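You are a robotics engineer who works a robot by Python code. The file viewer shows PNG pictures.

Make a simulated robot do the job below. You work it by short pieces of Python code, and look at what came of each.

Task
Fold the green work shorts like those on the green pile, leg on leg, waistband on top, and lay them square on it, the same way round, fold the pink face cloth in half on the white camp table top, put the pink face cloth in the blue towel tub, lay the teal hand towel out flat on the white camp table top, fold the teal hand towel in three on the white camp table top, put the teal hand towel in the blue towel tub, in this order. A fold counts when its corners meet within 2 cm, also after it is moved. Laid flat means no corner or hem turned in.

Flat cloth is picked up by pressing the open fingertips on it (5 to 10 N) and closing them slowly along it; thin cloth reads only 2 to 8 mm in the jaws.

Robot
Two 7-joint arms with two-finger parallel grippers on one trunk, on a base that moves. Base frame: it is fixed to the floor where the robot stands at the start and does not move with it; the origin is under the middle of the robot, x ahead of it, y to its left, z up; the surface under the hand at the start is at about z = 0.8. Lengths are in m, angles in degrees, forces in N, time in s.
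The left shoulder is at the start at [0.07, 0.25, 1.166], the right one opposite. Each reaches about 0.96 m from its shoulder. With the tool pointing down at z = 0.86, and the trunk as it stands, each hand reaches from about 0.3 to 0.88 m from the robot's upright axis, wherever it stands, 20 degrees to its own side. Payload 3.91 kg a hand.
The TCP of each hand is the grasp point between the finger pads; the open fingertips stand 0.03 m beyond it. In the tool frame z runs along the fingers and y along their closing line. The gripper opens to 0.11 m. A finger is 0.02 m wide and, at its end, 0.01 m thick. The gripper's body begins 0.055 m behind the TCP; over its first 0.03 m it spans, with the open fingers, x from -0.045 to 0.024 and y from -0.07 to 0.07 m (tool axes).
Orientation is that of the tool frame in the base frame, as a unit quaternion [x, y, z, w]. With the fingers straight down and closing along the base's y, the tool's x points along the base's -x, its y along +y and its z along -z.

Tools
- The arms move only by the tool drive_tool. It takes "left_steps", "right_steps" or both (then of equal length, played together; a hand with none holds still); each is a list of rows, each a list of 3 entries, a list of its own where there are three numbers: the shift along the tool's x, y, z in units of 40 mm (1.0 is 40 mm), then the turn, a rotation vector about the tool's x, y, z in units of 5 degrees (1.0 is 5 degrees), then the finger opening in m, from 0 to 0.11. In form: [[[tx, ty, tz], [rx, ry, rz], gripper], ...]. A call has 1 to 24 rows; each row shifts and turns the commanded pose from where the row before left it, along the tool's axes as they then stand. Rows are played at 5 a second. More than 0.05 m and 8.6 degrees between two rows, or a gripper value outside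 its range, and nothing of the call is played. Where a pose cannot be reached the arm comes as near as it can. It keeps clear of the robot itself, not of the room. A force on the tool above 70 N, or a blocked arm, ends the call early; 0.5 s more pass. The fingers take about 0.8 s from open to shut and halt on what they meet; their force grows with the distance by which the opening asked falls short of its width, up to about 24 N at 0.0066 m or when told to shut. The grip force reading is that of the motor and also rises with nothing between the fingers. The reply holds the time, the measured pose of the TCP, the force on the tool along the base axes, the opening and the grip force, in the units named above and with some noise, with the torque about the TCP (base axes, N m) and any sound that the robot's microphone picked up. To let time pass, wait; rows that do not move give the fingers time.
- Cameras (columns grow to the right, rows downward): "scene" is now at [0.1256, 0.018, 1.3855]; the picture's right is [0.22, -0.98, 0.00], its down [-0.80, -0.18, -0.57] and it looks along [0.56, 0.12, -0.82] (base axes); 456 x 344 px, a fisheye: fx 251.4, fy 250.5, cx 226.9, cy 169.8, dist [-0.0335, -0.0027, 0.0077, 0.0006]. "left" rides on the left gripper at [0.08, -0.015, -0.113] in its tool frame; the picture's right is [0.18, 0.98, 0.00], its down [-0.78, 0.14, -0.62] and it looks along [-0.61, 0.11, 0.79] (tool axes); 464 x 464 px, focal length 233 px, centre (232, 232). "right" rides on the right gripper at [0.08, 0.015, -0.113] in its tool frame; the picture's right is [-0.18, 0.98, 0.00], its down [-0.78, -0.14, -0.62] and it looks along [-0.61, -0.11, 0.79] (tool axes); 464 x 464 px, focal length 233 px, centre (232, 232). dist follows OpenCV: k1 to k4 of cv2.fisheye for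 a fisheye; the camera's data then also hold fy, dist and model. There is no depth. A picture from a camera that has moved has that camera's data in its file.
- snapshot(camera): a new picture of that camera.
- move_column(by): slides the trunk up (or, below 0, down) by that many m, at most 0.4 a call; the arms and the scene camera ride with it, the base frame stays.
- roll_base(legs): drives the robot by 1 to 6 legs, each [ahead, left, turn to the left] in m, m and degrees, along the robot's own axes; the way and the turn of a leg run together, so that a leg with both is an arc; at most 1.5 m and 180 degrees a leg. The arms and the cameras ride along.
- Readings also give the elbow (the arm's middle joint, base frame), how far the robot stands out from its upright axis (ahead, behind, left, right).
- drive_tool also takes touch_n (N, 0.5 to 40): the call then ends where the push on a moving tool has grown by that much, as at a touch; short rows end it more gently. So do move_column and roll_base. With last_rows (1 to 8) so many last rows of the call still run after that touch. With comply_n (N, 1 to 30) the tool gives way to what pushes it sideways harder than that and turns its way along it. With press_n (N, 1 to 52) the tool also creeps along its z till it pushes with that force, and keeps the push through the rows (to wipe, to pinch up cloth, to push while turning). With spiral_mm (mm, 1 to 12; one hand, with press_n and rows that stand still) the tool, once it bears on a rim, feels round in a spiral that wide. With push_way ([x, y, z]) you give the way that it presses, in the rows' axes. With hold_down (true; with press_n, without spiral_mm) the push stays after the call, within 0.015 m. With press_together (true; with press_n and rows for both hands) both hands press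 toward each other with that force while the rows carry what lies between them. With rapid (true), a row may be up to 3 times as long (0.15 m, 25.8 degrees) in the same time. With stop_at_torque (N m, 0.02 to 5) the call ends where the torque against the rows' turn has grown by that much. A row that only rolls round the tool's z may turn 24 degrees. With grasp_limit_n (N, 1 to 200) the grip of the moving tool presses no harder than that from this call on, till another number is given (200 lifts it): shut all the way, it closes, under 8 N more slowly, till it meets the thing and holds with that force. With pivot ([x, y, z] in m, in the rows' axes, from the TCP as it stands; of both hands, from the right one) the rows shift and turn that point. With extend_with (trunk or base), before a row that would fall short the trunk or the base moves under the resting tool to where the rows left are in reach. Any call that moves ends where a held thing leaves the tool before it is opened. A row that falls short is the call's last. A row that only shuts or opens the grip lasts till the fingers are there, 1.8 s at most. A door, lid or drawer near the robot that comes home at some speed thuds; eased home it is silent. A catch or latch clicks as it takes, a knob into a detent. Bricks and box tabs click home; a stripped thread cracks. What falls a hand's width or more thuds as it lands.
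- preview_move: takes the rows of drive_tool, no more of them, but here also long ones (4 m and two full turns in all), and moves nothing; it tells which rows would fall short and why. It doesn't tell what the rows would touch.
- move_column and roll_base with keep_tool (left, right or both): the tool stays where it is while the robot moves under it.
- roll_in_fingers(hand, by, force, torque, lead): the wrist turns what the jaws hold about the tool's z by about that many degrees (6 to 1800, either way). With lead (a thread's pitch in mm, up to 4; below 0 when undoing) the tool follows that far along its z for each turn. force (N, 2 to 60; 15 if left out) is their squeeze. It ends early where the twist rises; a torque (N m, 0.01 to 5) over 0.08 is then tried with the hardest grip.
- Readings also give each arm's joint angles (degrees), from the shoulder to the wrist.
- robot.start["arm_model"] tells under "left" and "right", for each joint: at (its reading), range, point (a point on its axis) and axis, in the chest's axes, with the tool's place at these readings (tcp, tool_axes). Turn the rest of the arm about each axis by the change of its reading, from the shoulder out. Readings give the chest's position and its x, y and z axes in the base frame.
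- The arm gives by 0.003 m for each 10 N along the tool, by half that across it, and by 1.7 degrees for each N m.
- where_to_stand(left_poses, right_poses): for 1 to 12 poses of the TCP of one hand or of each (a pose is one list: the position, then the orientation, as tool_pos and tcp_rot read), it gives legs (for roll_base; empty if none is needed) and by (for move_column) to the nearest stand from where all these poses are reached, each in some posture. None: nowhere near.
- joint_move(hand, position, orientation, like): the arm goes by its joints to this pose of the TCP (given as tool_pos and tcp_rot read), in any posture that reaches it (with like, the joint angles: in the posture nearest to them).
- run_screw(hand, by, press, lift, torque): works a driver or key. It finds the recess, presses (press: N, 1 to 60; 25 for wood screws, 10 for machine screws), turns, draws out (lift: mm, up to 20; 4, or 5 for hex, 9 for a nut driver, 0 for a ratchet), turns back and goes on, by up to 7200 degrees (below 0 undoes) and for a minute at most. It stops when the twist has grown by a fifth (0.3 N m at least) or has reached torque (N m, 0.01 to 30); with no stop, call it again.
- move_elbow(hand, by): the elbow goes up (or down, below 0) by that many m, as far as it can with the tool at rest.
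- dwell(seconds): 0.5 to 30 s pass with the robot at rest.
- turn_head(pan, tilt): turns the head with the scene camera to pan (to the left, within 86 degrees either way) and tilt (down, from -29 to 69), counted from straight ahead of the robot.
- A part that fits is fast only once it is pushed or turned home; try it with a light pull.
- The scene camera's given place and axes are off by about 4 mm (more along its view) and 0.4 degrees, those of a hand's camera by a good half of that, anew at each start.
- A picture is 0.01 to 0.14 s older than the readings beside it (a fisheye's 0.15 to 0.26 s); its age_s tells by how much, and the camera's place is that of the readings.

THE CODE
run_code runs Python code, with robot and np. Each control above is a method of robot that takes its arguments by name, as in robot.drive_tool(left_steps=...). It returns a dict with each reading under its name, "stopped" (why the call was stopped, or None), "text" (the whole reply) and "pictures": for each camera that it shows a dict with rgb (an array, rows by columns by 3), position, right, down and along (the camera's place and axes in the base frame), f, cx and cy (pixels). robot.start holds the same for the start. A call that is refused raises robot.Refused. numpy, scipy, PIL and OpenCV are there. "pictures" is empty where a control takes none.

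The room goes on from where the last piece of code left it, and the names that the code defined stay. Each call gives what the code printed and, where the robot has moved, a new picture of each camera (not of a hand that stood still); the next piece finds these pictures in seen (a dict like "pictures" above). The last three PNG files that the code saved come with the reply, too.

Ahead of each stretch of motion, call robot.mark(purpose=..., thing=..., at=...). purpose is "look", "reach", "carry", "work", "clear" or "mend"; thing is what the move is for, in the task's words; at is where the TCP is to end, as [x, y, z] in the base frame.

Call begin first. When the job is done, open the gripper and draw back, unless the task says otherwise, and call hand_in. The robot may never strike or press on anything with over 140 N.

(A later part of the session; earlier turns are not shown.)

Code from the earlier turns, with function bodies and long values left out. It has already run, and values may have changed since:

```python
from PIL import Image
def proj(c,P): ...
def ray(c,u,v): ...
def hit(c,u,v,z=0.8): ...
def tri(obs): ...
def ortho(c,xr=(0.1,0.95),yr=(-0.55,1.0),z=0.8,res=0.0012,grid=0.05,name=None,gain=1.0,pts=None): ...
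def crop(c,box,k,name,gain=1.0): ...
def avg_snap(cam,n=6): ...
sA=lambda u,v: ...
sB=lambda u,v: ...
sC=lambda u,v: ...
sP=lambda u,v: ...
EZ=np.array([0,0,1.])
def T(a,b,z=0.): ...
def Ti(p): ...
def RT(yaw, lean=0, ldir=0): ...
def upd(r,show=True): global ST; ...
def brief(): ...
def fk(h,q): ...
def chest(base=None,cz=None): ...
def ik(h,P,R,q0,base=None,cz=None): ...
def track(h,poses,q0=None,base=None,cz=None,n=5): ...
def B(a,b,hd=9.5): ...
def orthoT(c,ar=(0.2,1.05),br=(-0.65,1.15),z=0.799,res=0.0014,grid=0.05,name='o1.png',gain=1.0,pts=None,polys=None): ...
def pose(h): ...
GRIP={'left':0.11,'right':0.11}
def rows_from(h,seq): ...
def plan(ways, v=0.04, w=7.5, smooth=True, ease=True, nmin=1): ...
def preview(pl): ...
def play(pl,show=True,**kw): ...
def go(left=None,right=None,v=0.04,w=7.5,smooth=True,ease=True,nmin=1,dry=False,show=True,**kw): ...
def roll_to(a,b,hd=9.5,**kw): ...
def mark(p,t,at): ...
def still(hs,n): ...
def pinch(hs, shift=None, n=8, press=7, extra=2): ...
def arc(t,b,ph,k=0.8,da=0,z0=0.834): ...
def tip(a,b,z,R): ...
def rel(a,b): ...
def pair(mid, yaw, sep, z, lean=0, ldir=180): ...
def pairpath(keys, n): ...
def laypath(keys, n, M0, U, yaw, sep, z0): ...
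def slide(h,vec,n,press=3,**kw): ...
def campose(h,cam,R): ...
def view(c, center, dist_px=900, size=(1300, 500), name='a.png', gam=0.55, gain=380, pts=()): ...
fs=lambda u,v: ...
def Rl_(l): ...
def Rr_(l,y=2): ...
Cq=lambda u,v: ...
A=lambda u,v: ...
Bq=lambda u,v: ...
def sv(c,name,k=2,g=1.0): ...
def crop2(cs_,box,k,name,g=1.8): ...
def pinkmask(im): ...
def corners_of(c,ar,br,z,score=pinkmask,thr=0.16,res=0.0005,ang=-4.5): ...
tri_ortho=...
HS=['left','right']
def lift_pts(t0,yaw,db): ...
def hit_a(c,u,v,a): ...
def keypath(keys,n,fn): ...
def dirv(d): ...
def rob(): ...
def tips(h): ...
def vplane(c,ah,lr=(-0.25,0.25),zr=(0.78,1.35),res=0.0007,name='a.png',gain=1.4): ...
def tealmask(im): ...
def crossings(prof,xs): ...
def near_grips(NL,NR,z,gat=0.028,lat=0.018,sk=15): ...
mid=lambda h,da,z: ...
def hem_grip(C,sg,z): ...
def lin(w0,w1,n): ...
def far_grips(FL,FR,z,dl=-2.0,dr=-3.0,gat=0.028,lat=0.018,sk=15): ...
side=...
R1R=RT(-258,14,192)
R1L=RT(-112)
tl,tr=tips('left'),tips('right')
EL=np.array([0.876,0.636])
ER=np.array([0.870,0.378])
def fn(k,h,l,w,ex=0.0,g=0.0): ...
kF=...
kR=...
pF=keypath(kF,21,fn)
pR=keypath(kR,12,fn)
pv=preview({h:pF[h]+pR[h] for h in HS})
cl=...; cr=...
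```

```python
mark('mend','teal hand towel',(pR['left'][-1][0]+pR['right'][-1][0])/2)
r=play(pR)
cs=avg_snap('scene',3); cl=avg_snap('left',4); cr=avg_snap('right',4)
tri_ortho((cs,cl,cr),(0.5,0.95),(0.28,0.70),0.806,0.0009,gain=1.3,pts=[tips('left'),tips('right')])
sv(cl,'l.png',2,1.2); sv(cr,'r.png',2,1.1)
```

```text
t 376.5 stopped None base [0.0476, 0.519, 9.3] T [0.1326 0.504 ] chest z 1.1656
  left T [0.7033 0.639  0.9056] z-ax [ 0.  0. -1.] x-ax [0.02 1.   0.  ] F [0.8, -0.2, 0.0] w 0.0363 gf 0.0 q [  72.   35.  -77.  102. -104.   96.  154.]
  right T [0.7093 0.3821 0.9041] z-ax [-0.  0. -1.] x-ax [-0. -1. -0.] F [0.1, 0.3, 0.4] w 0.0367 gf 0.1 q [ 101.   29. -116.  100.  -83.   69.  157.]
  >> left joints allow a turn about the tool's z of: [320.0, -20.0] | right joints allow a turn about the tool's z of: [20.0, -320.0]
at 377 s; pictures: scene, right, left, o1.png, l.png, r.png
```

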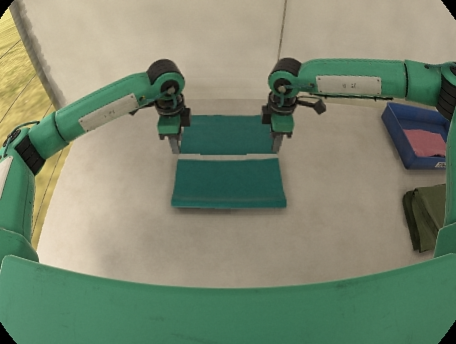

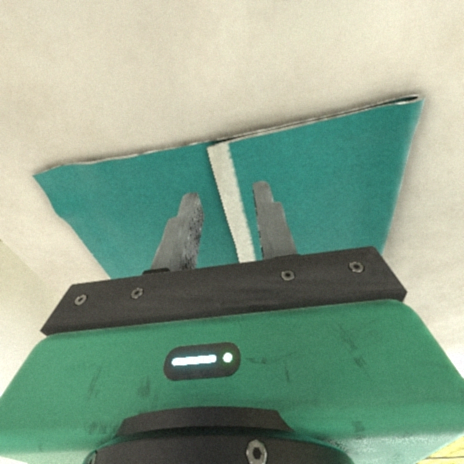

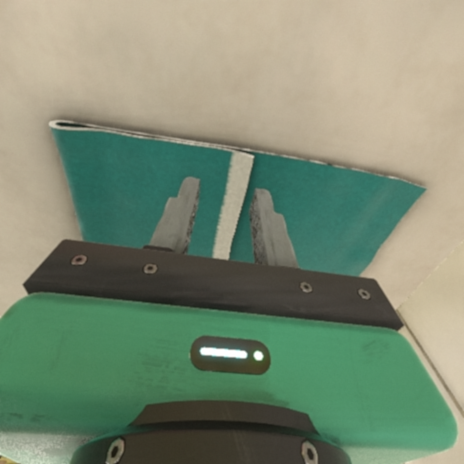

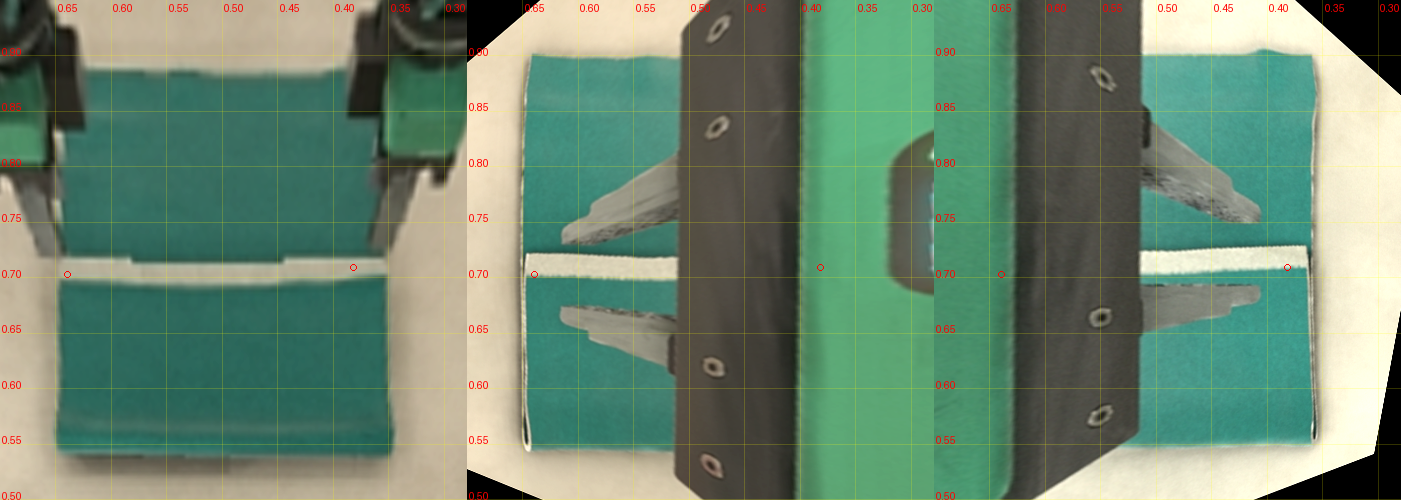

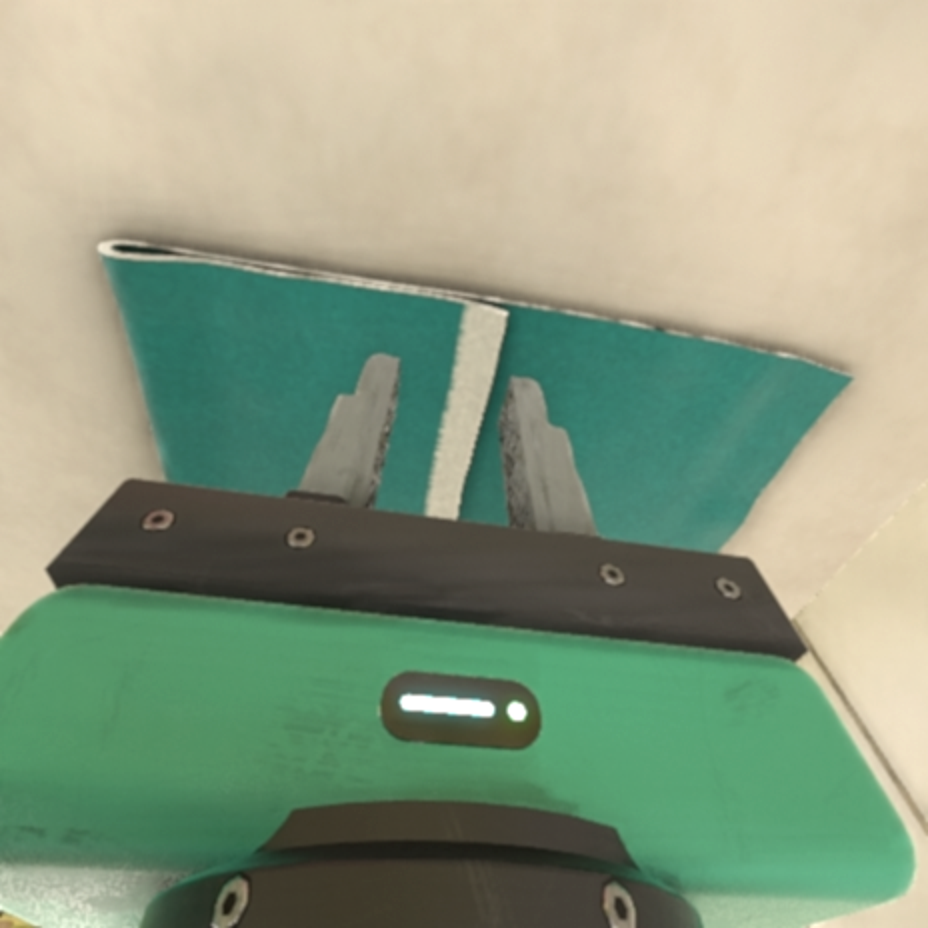

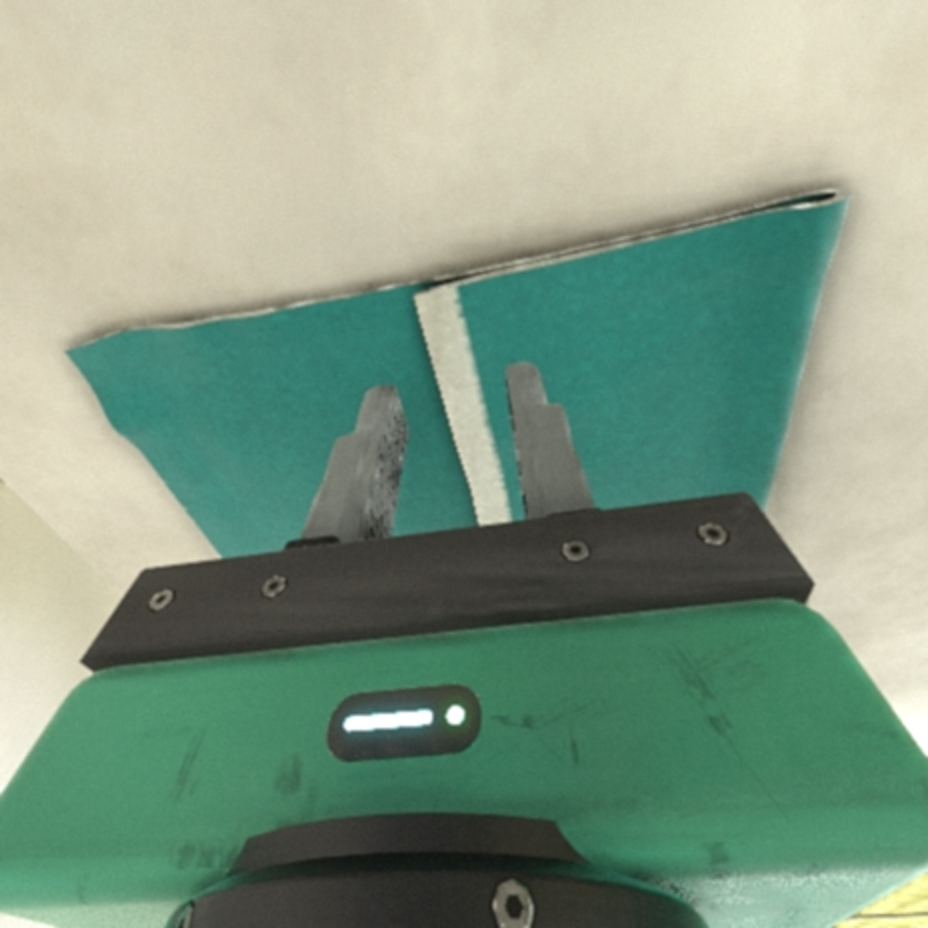

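```python
HL=np.array([0.7213,0.647]); HR=np.array([0.7272,0.366])
RmL=RT(-90.5,2,180); RmR=RT(-271,2,180)
gl=tip(HL[0]-0.029+0.018,HL[1]-0.016,0.8125,RmL); gr=tip(HR[0]-0.029+0.018,HR[1]+0.016,0.8135,RmR)
mark('mend','teal hand towel',(gl+gr)/2)
go(left=[(gl,RmL,0.036)],right=[(gr,RmR,0.036)],v=0.022,show=False)
r=upd(robot.drive_tool(**still(HS,5),press_n=7))
cl0=avg_snap('left',2); cr0=avg_snap('right',2)
r=pinch(HS,shift={h:-T(1,0)*0.0155 for h in HS},n=7,press=7)
cl=avg_snap('left',3); cr=avg_snap('right',3)
crop2([cl0,cr0],(160,130,300,250),4,'b.png',1.2); crop2([cl,cr],(160,130,300,250),5,'a.png',1.2)
```

```text
t 379.7 stopped None base [0.0476, 0.519, 9.3] T [0.1326 0.504 ] chest z 1.1644
  left T [0.7111 0.6307 0.8361] z-ax [-0.04 -0.01 -1.  ] x-ax [ 0.02  1.   -0.01] F [0.2, -0.5, 6.4] w 0.0363 gf 0.1 q [  67.   32.  -79.   96. -107.   91.  151.]
  right T [0.7168 0.3827 0.8374] z-ax [-0.04  0.   -1.  ] x-ax [-0.01 -1.    0.  ] F [-0.7, -0.1, 5.1] w 0.0351 gf 0.0 q [  96.   27. -118.   94.  -85.   65.  155.]
  >> left joints allow a turn about the tool's z of: [320.0, -20.0] | right joints allow a turn about the tool's z of: [20.0, -320.0]
t 382.1 stopped None base [0.0476, 0.519, 9.2] T [0.1326 0.504 ] chest z 1.1644
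  left T [0.6963 0.6301 0.8366] z-ax [-0.04 -0.01 -1.  ] x-ax [ 0.01  1.   -0.01] F [2.0, -1.1, 7.6] w 0.0047 gf 23.5 q [  67.   33.  -79.   99. -108.   91.  153.]
  right T [0.702  0.3826 0.8377] z-ax [-0.03  0.01 -1.  ] x-ax [-0.01 -1.   -0.01] F [1.6, 1.2, 6.7] w 0.0039 gf 24.1 q [  96.   28. -118.   97.  -86.   64.  158.]
  >> left joints allow a turn about the tool's z of: [320.0, -20.0] | right joints allow a turn about the tool's z of: [10.0, -330.0]
at 382 s; pictures: scene, right, left, b.png, a.png
```

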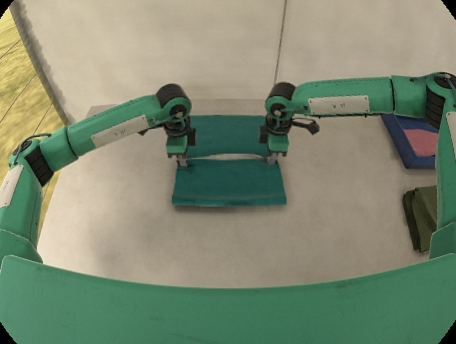

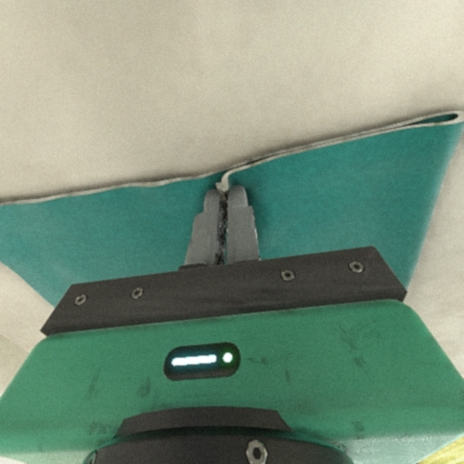

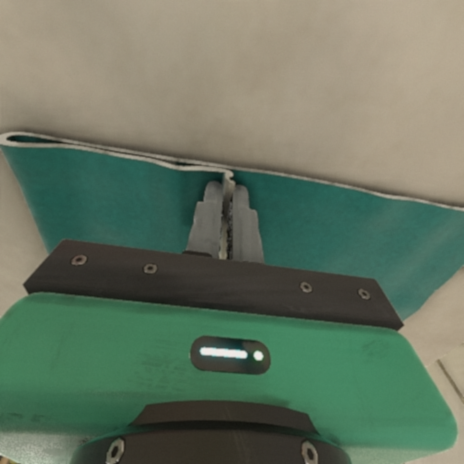

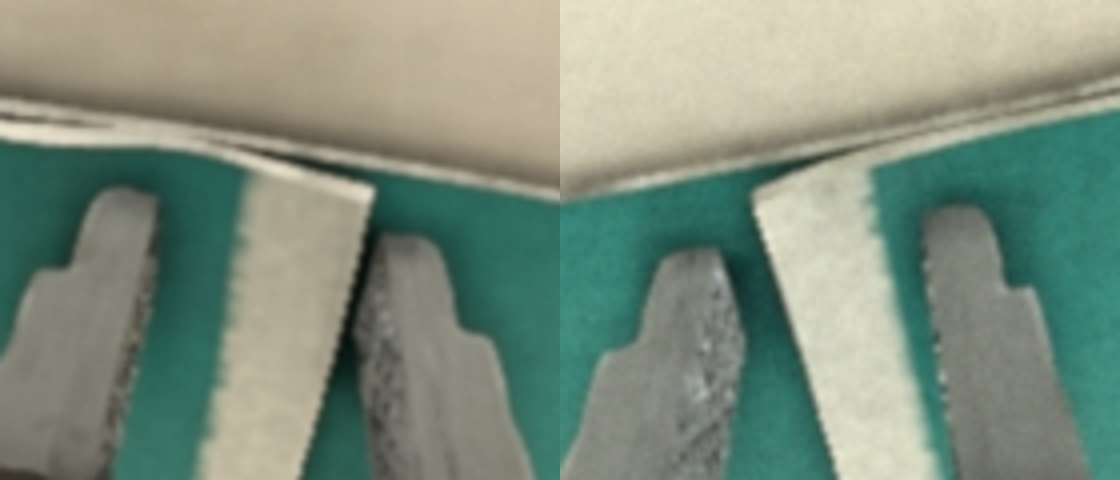

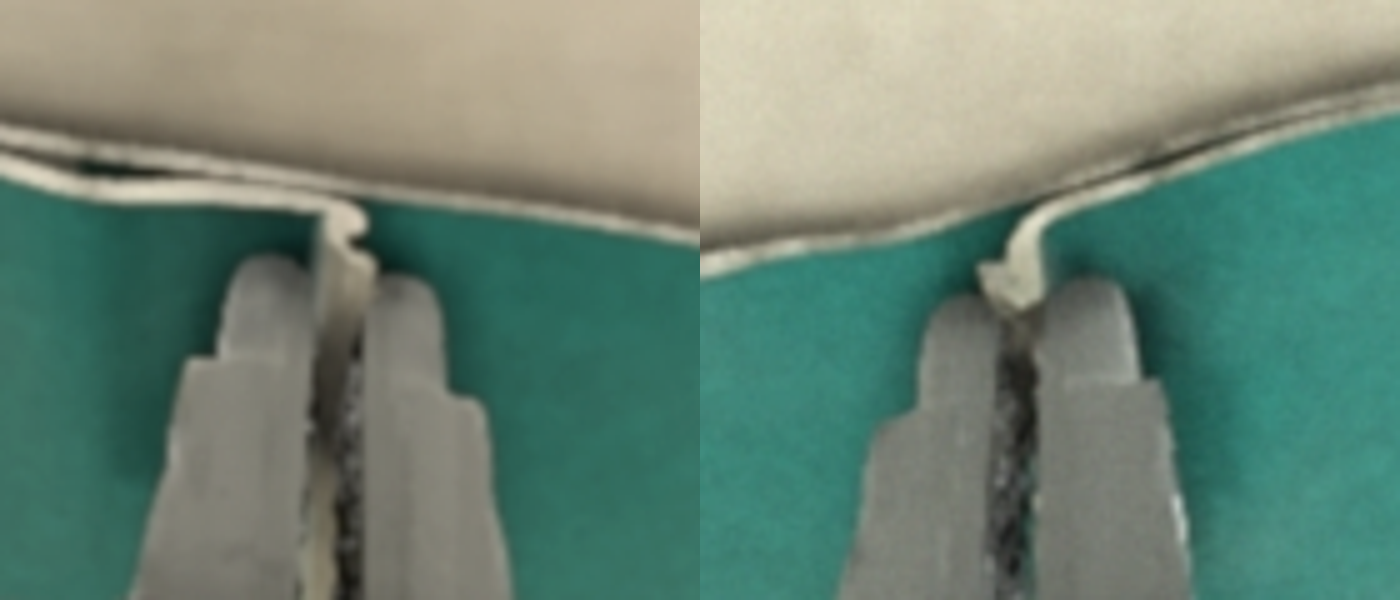

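```python
tl,tr=tips('left'),tips('right')
def fn(a,h,l,w,sk=0.0,g=0.0):
    Rl=RT(-90.5-sk,l,0); Rr=RT(-271+sk+1*w,l,0)
    pl=np.array([a+(tl[0]-0.698)*(1-w),tl[1]+0.001*w]); pr=np.array([a+(tr[0]-0.698)*(1-w),tr[1]-0.0015*w])
    return {'left':(tip(*pl,0.80+h,Rl),Rl,g),'right':(tip(*pr,0.80+h,Rr),Rr,g)}
kF=[[0,0.698,0.007,-2,0,0],[1,0.678,0.055,-6,0.4,1],[2.4,0.622,0.104,-12,1,3],[3.7,0.575,0.115,-14,1,4],[5,0.628,0.096,-4,1,3],[6.4,0.673,0.048,8,1,3],[7.2,0.683,0.028,15,1,4]]
pF=keypath(kF,20,fn); pv=preview(pF); print(pv['text'][:400])
if 'every row' in pv['text']:
    mark('mend','teal hand towel',(pF['left'][-1][0]+pF['right'][-1][0])/2)
    r=play(pF)
    cs=avg_snap('scene',3); cl=avg_snap('left',3); cr=avg_snap('right',3)
    tri_ortho((cs,cl,cr),(0.5,0.95),(0.28,0.70),0.806,0.0009,gain=1.3,pts=[tips('left'),tips('right')])
    crop2([cl,cr],(0,80,464,260),2,'a.png',1.2)
```

```text
rows 20 every row is in reach
every row is in reach
t 386.7 stopped None base [0.0476, 0.519, 9.3] T [0.1326 0.504 ] chest z 1.1656
  left T [0.6748 0.6315 0.8531] z-ax [ 0.25  0.   -0.97] x-ax [0.08 1.   0.02] F [0.7, -0.4, -0.3] w 0.0047 gf 23.7 q [  68.   38.  -83.  113. -123.   87.  160.]
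  right T [0.6751 0.3811 0.8533] z-ax [ 0.26 -0.   -0.97] x-ax [ 0.07 -1.    0.02] F [-0.2, 1.0, 0.1] w 0.0031 gf 23.7 q [  94.   33. -115.  113. -112.   66.  173.]
  >> left joints allow a turn about the tool's z of: [350.0, -40.0] | right joints allow a turn about the tool's z of: [0.0, -350.0]
at 387 s; pictures: scene, right, left, o1.png, a.png
```

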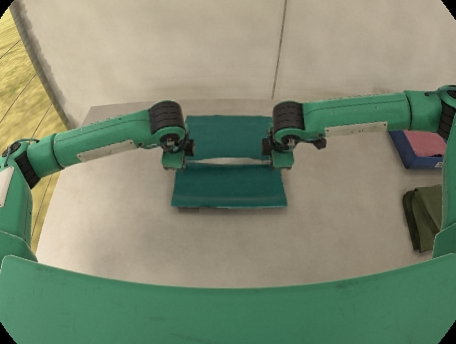

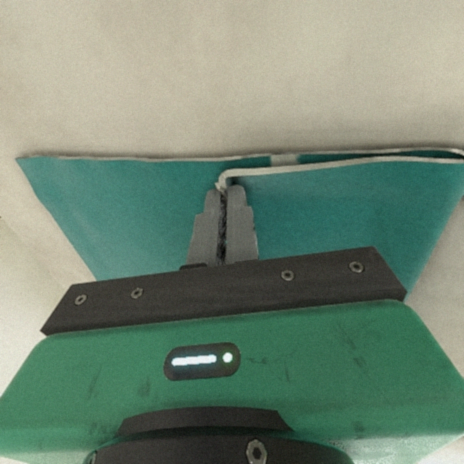

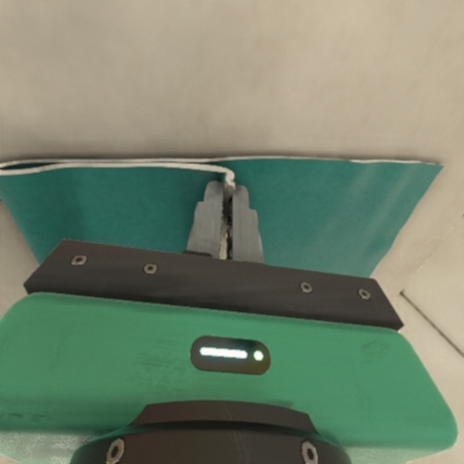

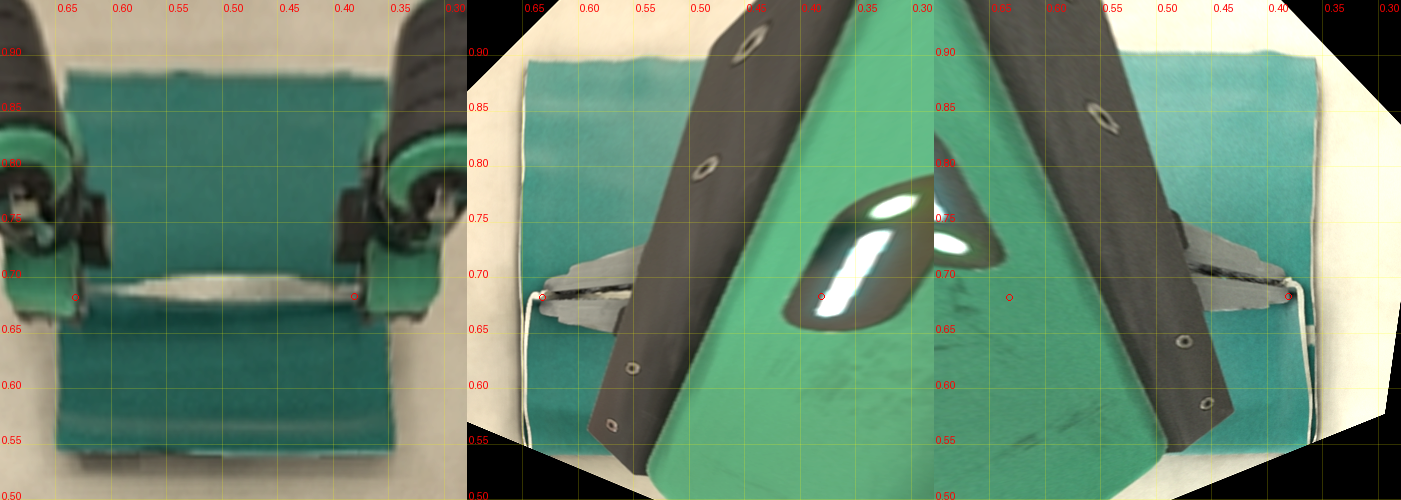

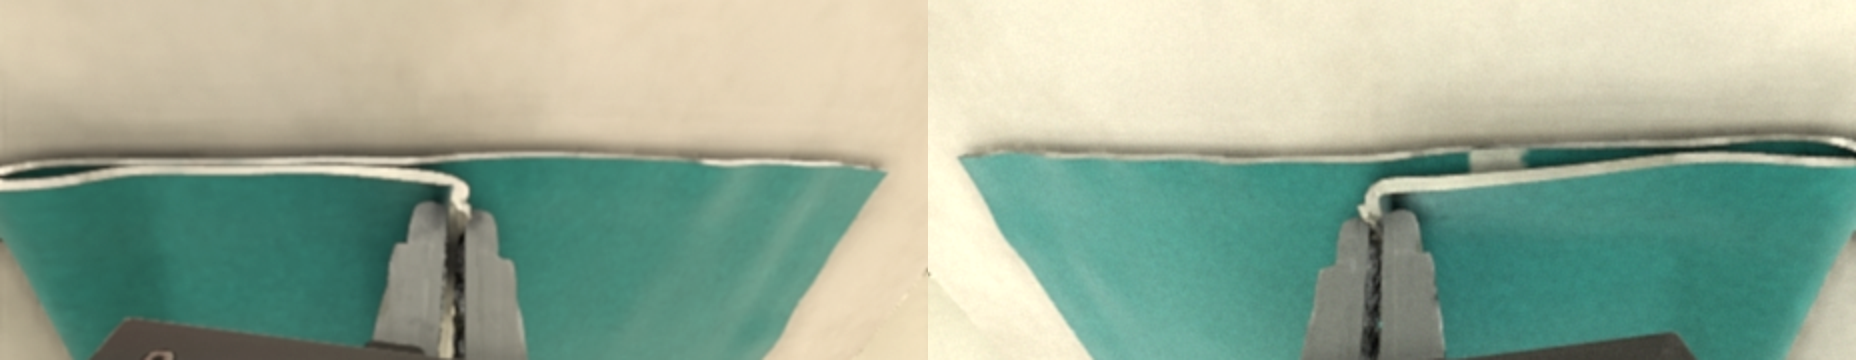

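```python
cl=avg_snap('left',5); cr=avg_snap('right',5); cs=avg_snap('scene',5)
Image.fromarray(np.vstack([side(cl,0.649,(0.52,0.92),(0.77,0.86),0.0003),side(cr,0.356,(0.52,0.92),(0.77,0.86),0.0003,1.1)])).save('a.png')
_=orthoT(cs,(0.52,0.92),(0.33,0.68),0.806,0.0004,0.02,name='o1.png',gain=1.4)
for nm,(u,v) in dict(stripe_far=(271,159),stripe_near=(297,159),far=(16,157)).items(): print(nm,np.round(Ti(hit(cr,u,v,0.8045)),4))
print('left far',np.round(Ti(hit(cl,443,166,0.8045)),4))
```

```text
stripe_far [0.6575 0.3615 0.8045]
stripe_near [0.6404 0.3617 0.8045]
far [0.8974 0.3565 0.8045]
left far [0.8982 0.644  0.8045]
at 387 s; pictures: a.png, o1.png
```

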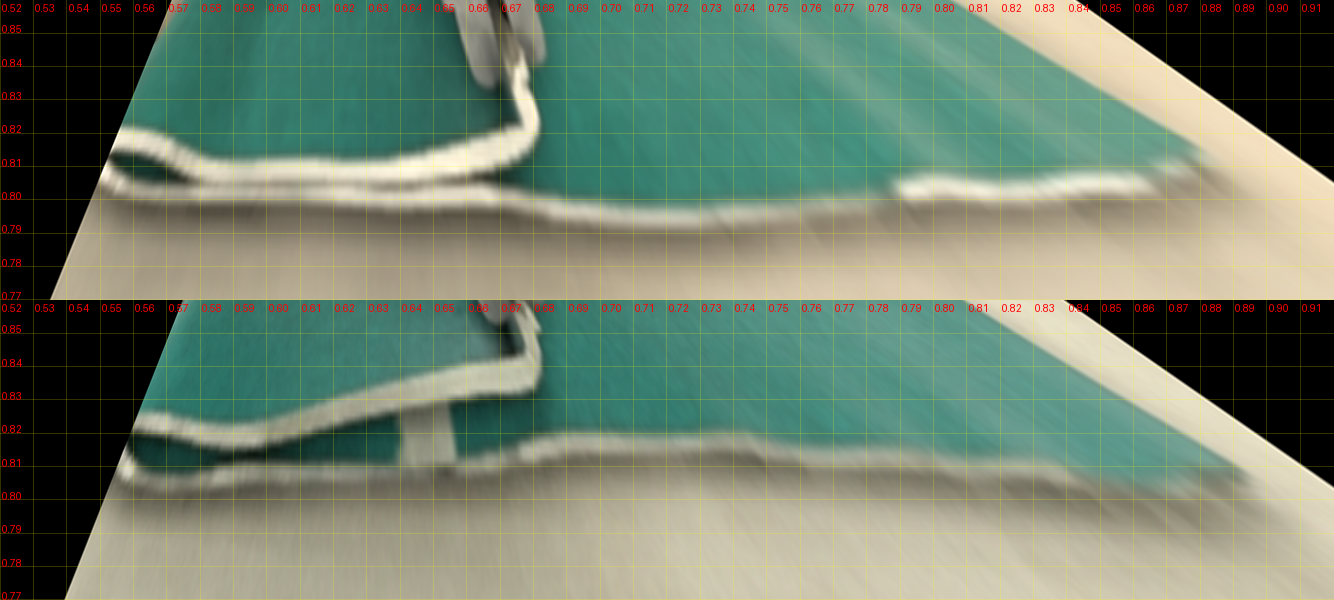

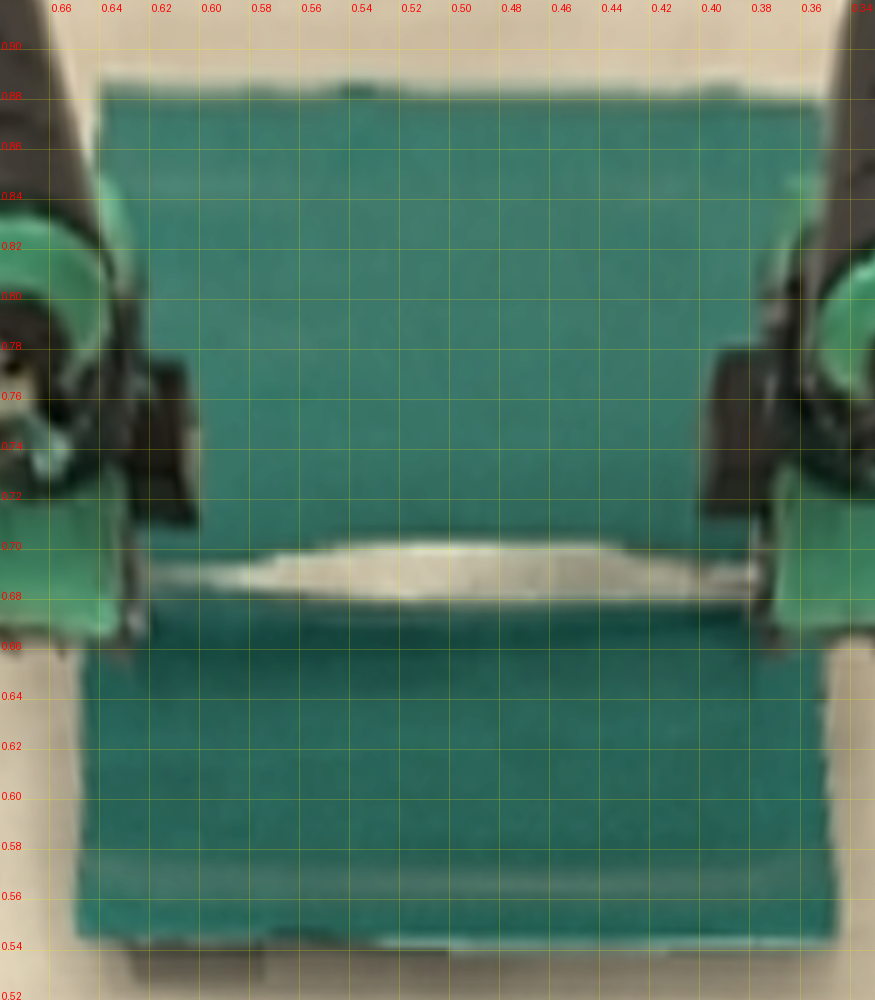

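```python
kF=[[0,0.682,0.025,15,1,4],[1.1,0.654,0.068,2,1,3],[2.4,0.60,0.10,-11,1,3],[3.6,0.553,0.102,-16,1,4]]
kG=[[0,0.553,0.102,-16,1,4],[1.3,0.61,0.083,-7,1,4],[2.5,0.648,0.047,5,1,5],[3.3,0.662,0.026,12,1,6]]
pF=keypath(kF,10,fn); pG=keypath(kG,10,fn); pv=preview({h:pF[h]+pG[h] for h in HS}); print(pv['text'][:400])
if 'every row' in pv['text']:
    mark('mend','teal hand towel',(pG['left'][-1][0]+pG['right'][-1][0])/2)
    r=play({h:pF[h]+pG[h] for h in HS})
    cs=avg_snap('scene',3); cl=avg_snap('left',3); cr=avg_snap('right',3)
    Image.fromarray(np.vstack([side(cl,0.649,(0.52,0.92),(0.77,0.86),0.0003),side(cr,0.360,(0.52,0.92),(0.77,0.86),0.0003,1.1)])).save('a.png')
    _=orthoT(cs,(0.52,0.92),(0.33,0.68),0.806,0.0005,0.02,name='o1.png',gain=1.4)
```

```text
rows 20 every row is in reach
every row is in reach
t 391.3 stopped None base [0.0476, 0.519, 9.2] T [0.1326 0.504 ] chest z 1.1651
  left T [0.6556 0.6312 0.8557] z-ax [ 0.2  -0.   -0.98] x-ax [0.11 0.99 0.02] F [0.6, -0.8, 0.0] w 0.0047 gf 24.3 q [  69.   38.  -85.  115. -120.   87.  160.]
  right T [0.6553 0.3816 0.8559] z-ax [ 0.21 -0.   -0.98] x-ax [ 0.1  -0.99  0.02] F [-0.1, 0.6, 0.6] w 0.0031 gf 24.0 q [  94.   34. -115.  115. -109.   67.  170.]
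  >> left joints allow a turn about the tool's z of: [350.0, -40.0] | right joints allow a turn about the tool's z of: [0.0, -350.0]
at 391 s; pictures: scene, right, left, a.png, o1.png
```

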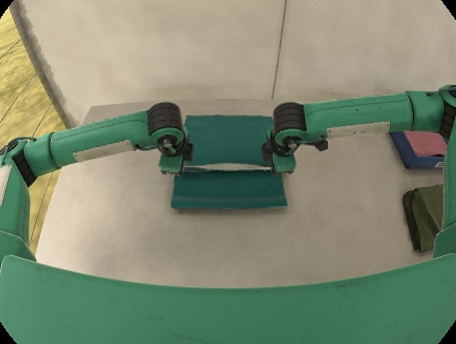

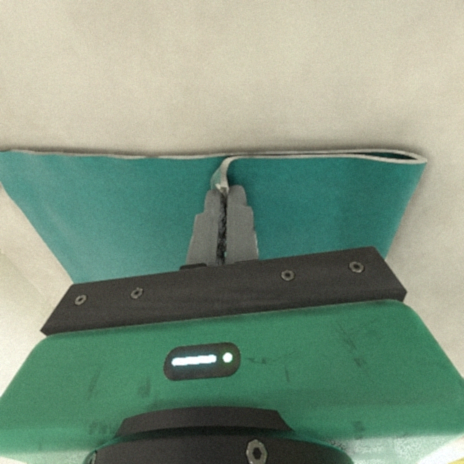

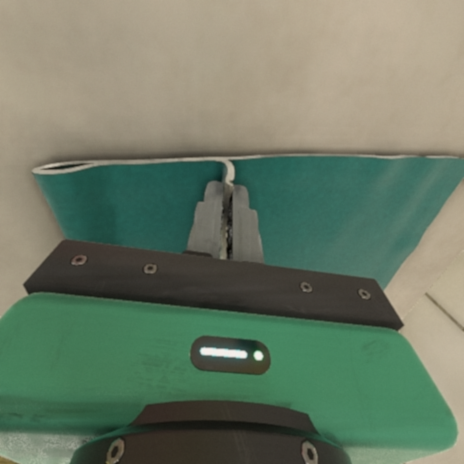

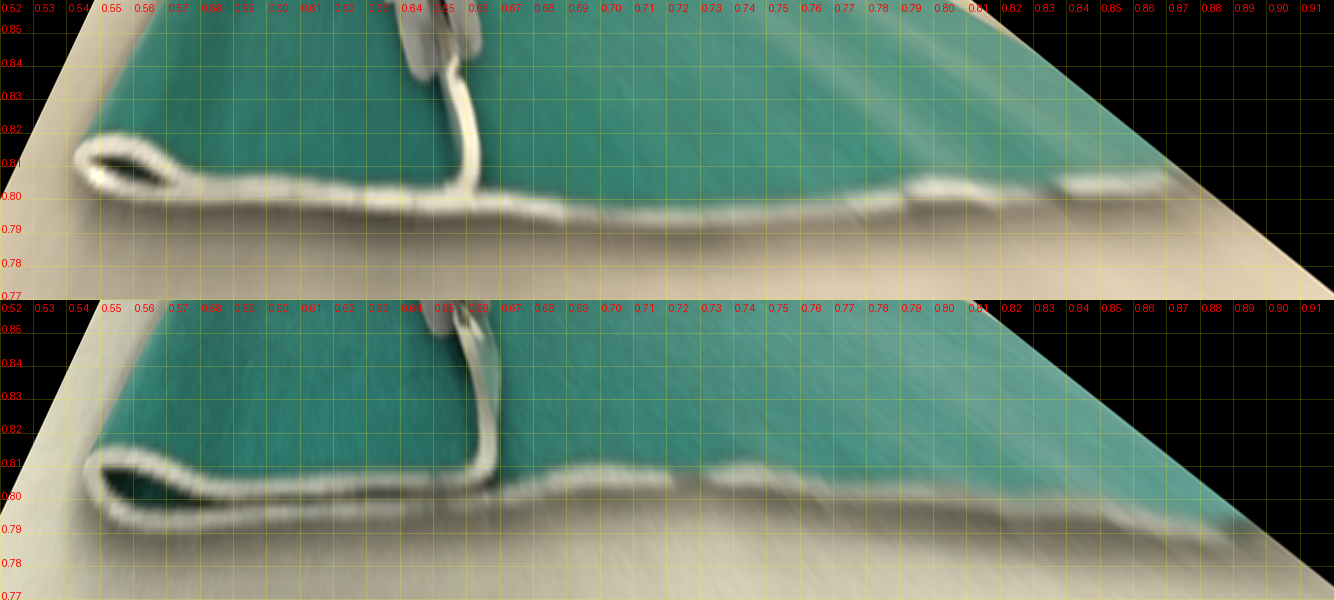

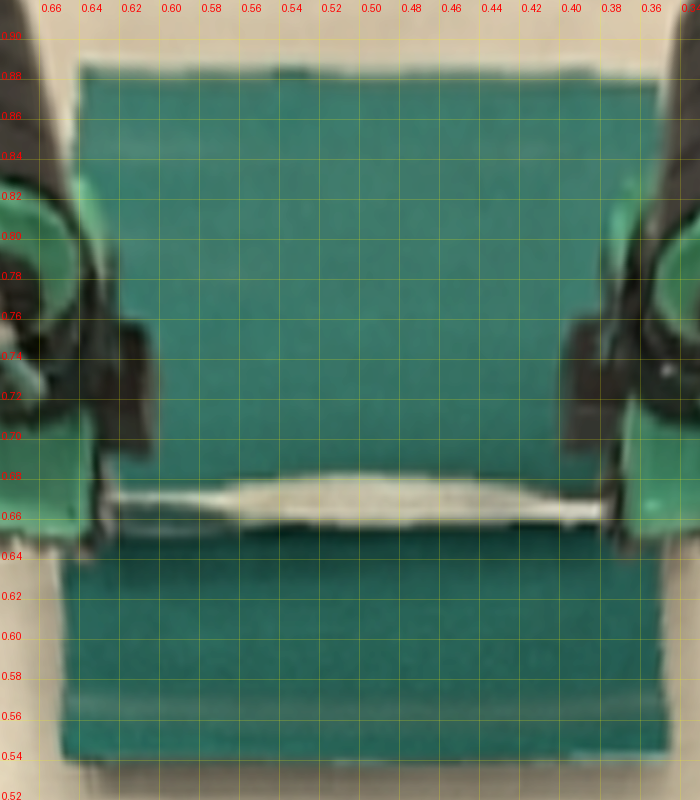

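```python
kH=[[0,0.662,0.026,12,1,6,0],[1,0.675,0.0175,20,1,9,0]]
kI=[[0,0.675,0.0175,20,1,9,0.004],[1,0.683,0.0215,19,1,9,0.022],[2,0.692,0.027,16,1,8,0.04],[3,0.70,0.055,8,1,6,0.04],[4.2,0.735,0.08,0,1,3,0.036]]
pH=keypath(kH,4,fn); pI=keypath(kI,8,fn); pv=preview({h:pH[h]+pI[h] for h in HS}); print(pv['text'][:400])
if 'every row' in pv['text']:
    play(pH,show=False)
    mark('clear','teal hand towel',(pI['left'][-1][0]+pI['right'][-1][0])/2)
    r=play(pI)
    cs=avg_snap('scene',3); cl=avg_snap('left',4); cr=avg_snap('right',4)
    tri_ortho((cs,cl,cr),(0.5,0.95),(0.28,0.70),0.806,0.0009,gain=1.3)
    crop2([cl,cr],(0,80,464,260),2,'a.png',1.2)
```

```text
rows 12 every row is in reach
every row is in reach
t 394.7 stopped None base [0.0476, 0.519, 9.3] T [0.1326 0.504 ] chest z 1.1654
  left T [0.7339 0.6308 0.9097] z-ax [ 0.  0. -1.] x-ax [0.07 1.   0.  ] F [1.2, 0.2, 0.1] w 0.0367 gf 0.1 q [  76.   32.  -80.   96. -102.   94.  148.]
  right T [0.7349 0.3806 0.9092] z-ax [ 0.  0. -1.] x-ax [ 0.06 -1.   -0.  ] F [-0.1, -0.1, 0.5] w 0.0371 gf 0.0 q [  93.   31. -103.   95.  -89.   78.  151.]
  >> left joints allow a turn about the tool's z of: [320.0, -20.0] | right joints allow a turn about the tool's z of: [20.0, -320.0]
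at 395 s; pictures: scene, right, left, o1.png, a.png
```

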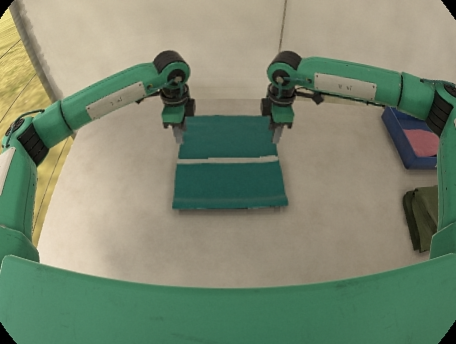

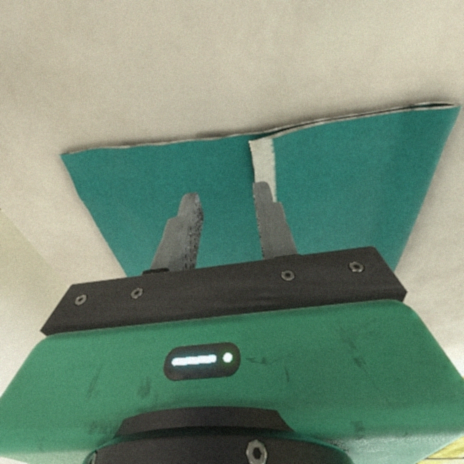

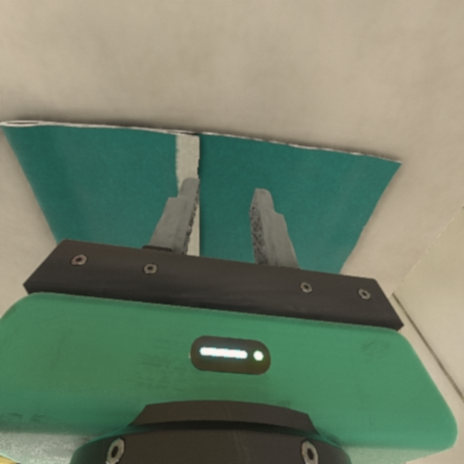

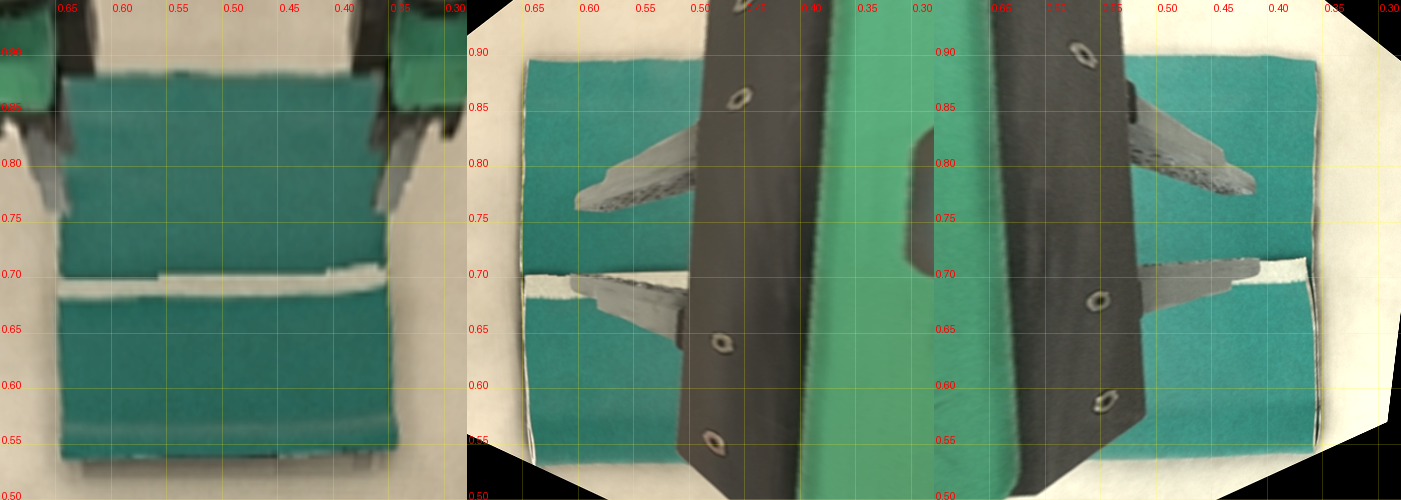

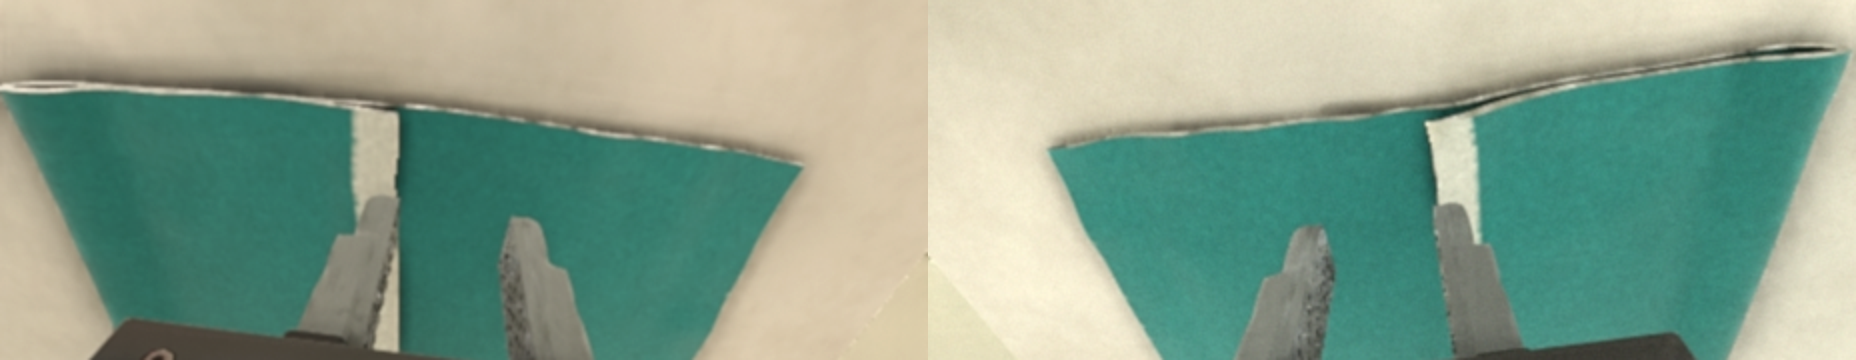

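```python
HR=np.array([0.717,0.364]); RmR=RT(-267,2,183)
gr=tip(HR[0]-0.027+0.018,HR[1]+0.016,0.8135,RmR)
mark('mend','teal hand towel',gr)
go(right=[(gr+EZ*0.025,RmR,0.036),(gr,RmR,0.036)],v=0.02,show=False)
r=upd(robot.drive_tool(**still(['right'],4),press_n=7))
cr0=avg_snap('right',2)
r=pinch(['right'],shift={'right':-T(*dirv(3))*0.0155},n=7,press=7)
cr=avg_snap('right',3)
crop2([cr0,cr],(160,130,300,250),5,'a.png',1.2)
```

```text
t 397.3 stopped None base [0.0476, 0.519, 9.2] T [0.1326 0.504 ] chest z 1.1655
  left T [0.7341 0.6312 0.9098] z-ax [ 0.  0. -1.] x-ax [0.07 1.   0.  ] F [0.7, -0.1, 0.2] w 0.0367 gf 0.1 q [  76.   32.  -80.   96. -102.   94.  148.]
  right T [0.7083 0.3802 0.8374] z-ax [-0.04  0.   -1.  ] x-ax [ 0.05 -1.   -0.  ] F [-0.6, -0.3, 5.5] w 0.0343 gf 0.3 q [  87.   30. -107.   96.  -93.   73.  153.]
  >> right joints allow a turn about the tool's z of: [20.0, -320.0]
t 399.4 stopped None base [0.0476, 0.519, 9.3] T [0.1326 0.504 ] chest z 1.1654
  left T [0.7344 0.6313 0.9097] z-ax [ 0.  0. -1.] x-ax [0.07 1.   0.  ] F [0.7, 0.0, 0.1] w 0.0367 gf 0.0 q [  76.   32.  -80.   96. -102.   94.  148.]
  right T [0.6945 0.3797 0.8376] z-ax [-0.03  0.   -1.  ] x-ax [ 0.05 -1.   -0.  ] F [2.4, 0.6, 7.1] w 0.007 gf 11.9 q [  88.   32. -107.   99.  -94.   73.  155.]
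  >> right joints allow a turn about the tool's z of: [20.0, -320.0]
at 399 s; pictures: scene, right, a.png
```

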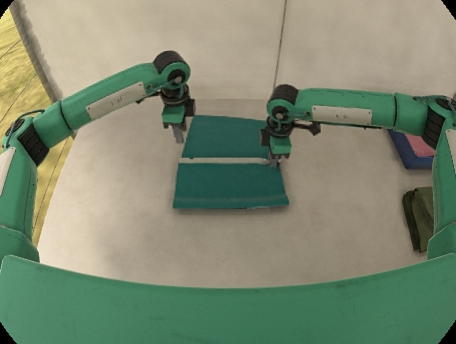

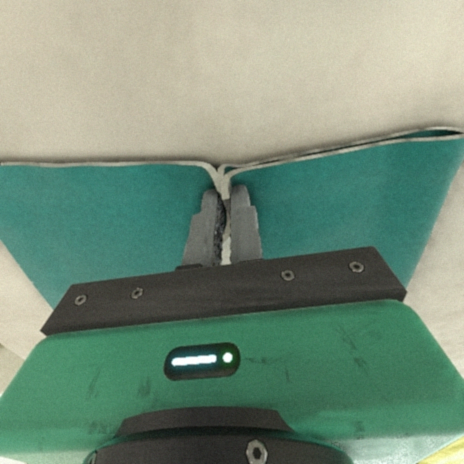

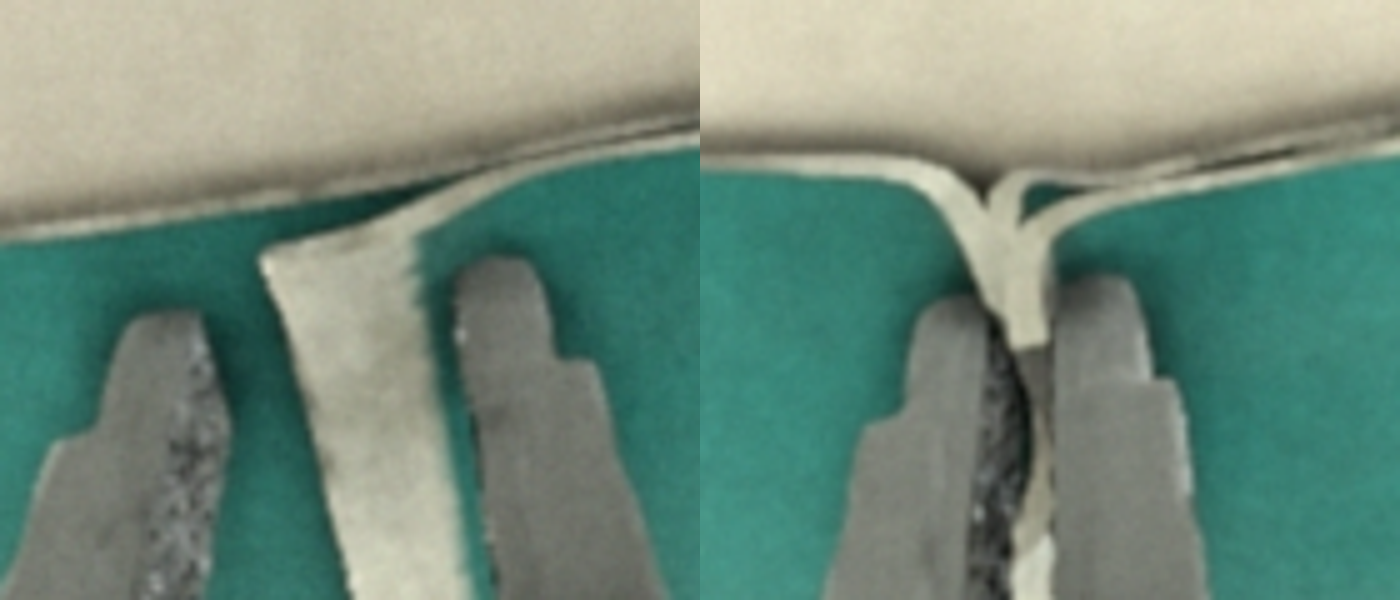

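```python
P,R=pose('right'); s=R.inv().apply(T(*dirv(3))*0.0165); s[2]=0
gs=[0.012,0.018,0.024,0.03,0.036,0.04]; prev=0.007; rows=[]
for g_ in gs:
    rows.append([list(map(float,s*(g_-prev)/0.033/0.04)),[0,0,0],g_]); prev=g_
r=upd(robot.drive_tool(right_steps=rows+[[[0,0,0],[0,0,0],0.04]],press_n=6)); GRIP['right']=0.04
cr=avg_snap('right',3); cs=avg_snap('scene',3)
crop2([cr],(100,100,464,260),4,'a.png',1.2); _=orthoT(cs,(0.5,0.92),(0.30,0.68),0.806,0.0005,0.02,name='o1.png',gain=1.4)
```

```text
t 401.0 stopped None base [0.0476, 0.519, 9.2] T [0.1326 0.504 ] chest z 1.1654
  left T [0.734  0.6311 0.91  ] z-ax [ 0.  0. -1.] x-ax [0.07 1.   0.  ] F [0.5, 0.1, 0.2] w 0.0367 gf 0.0 q [  76.   32.  -80.   96. -102.   94.  148.]
  right T [0.7096 0.3805 0.8371] z-ax [-0.04  0.   -1.  ] x-ax [ 0.05 -1.   -0.  ] F [-1.5, -0.2, 5.9] w 0.0406 gf 0.7 q [  87.   30. -106.   96.  -92.   73.  152.]
  >> right joints allow a turn about the tool's z of: [20.0, -320.0]
at 401 s; pictures: scene, right, a.png, o1.png
```

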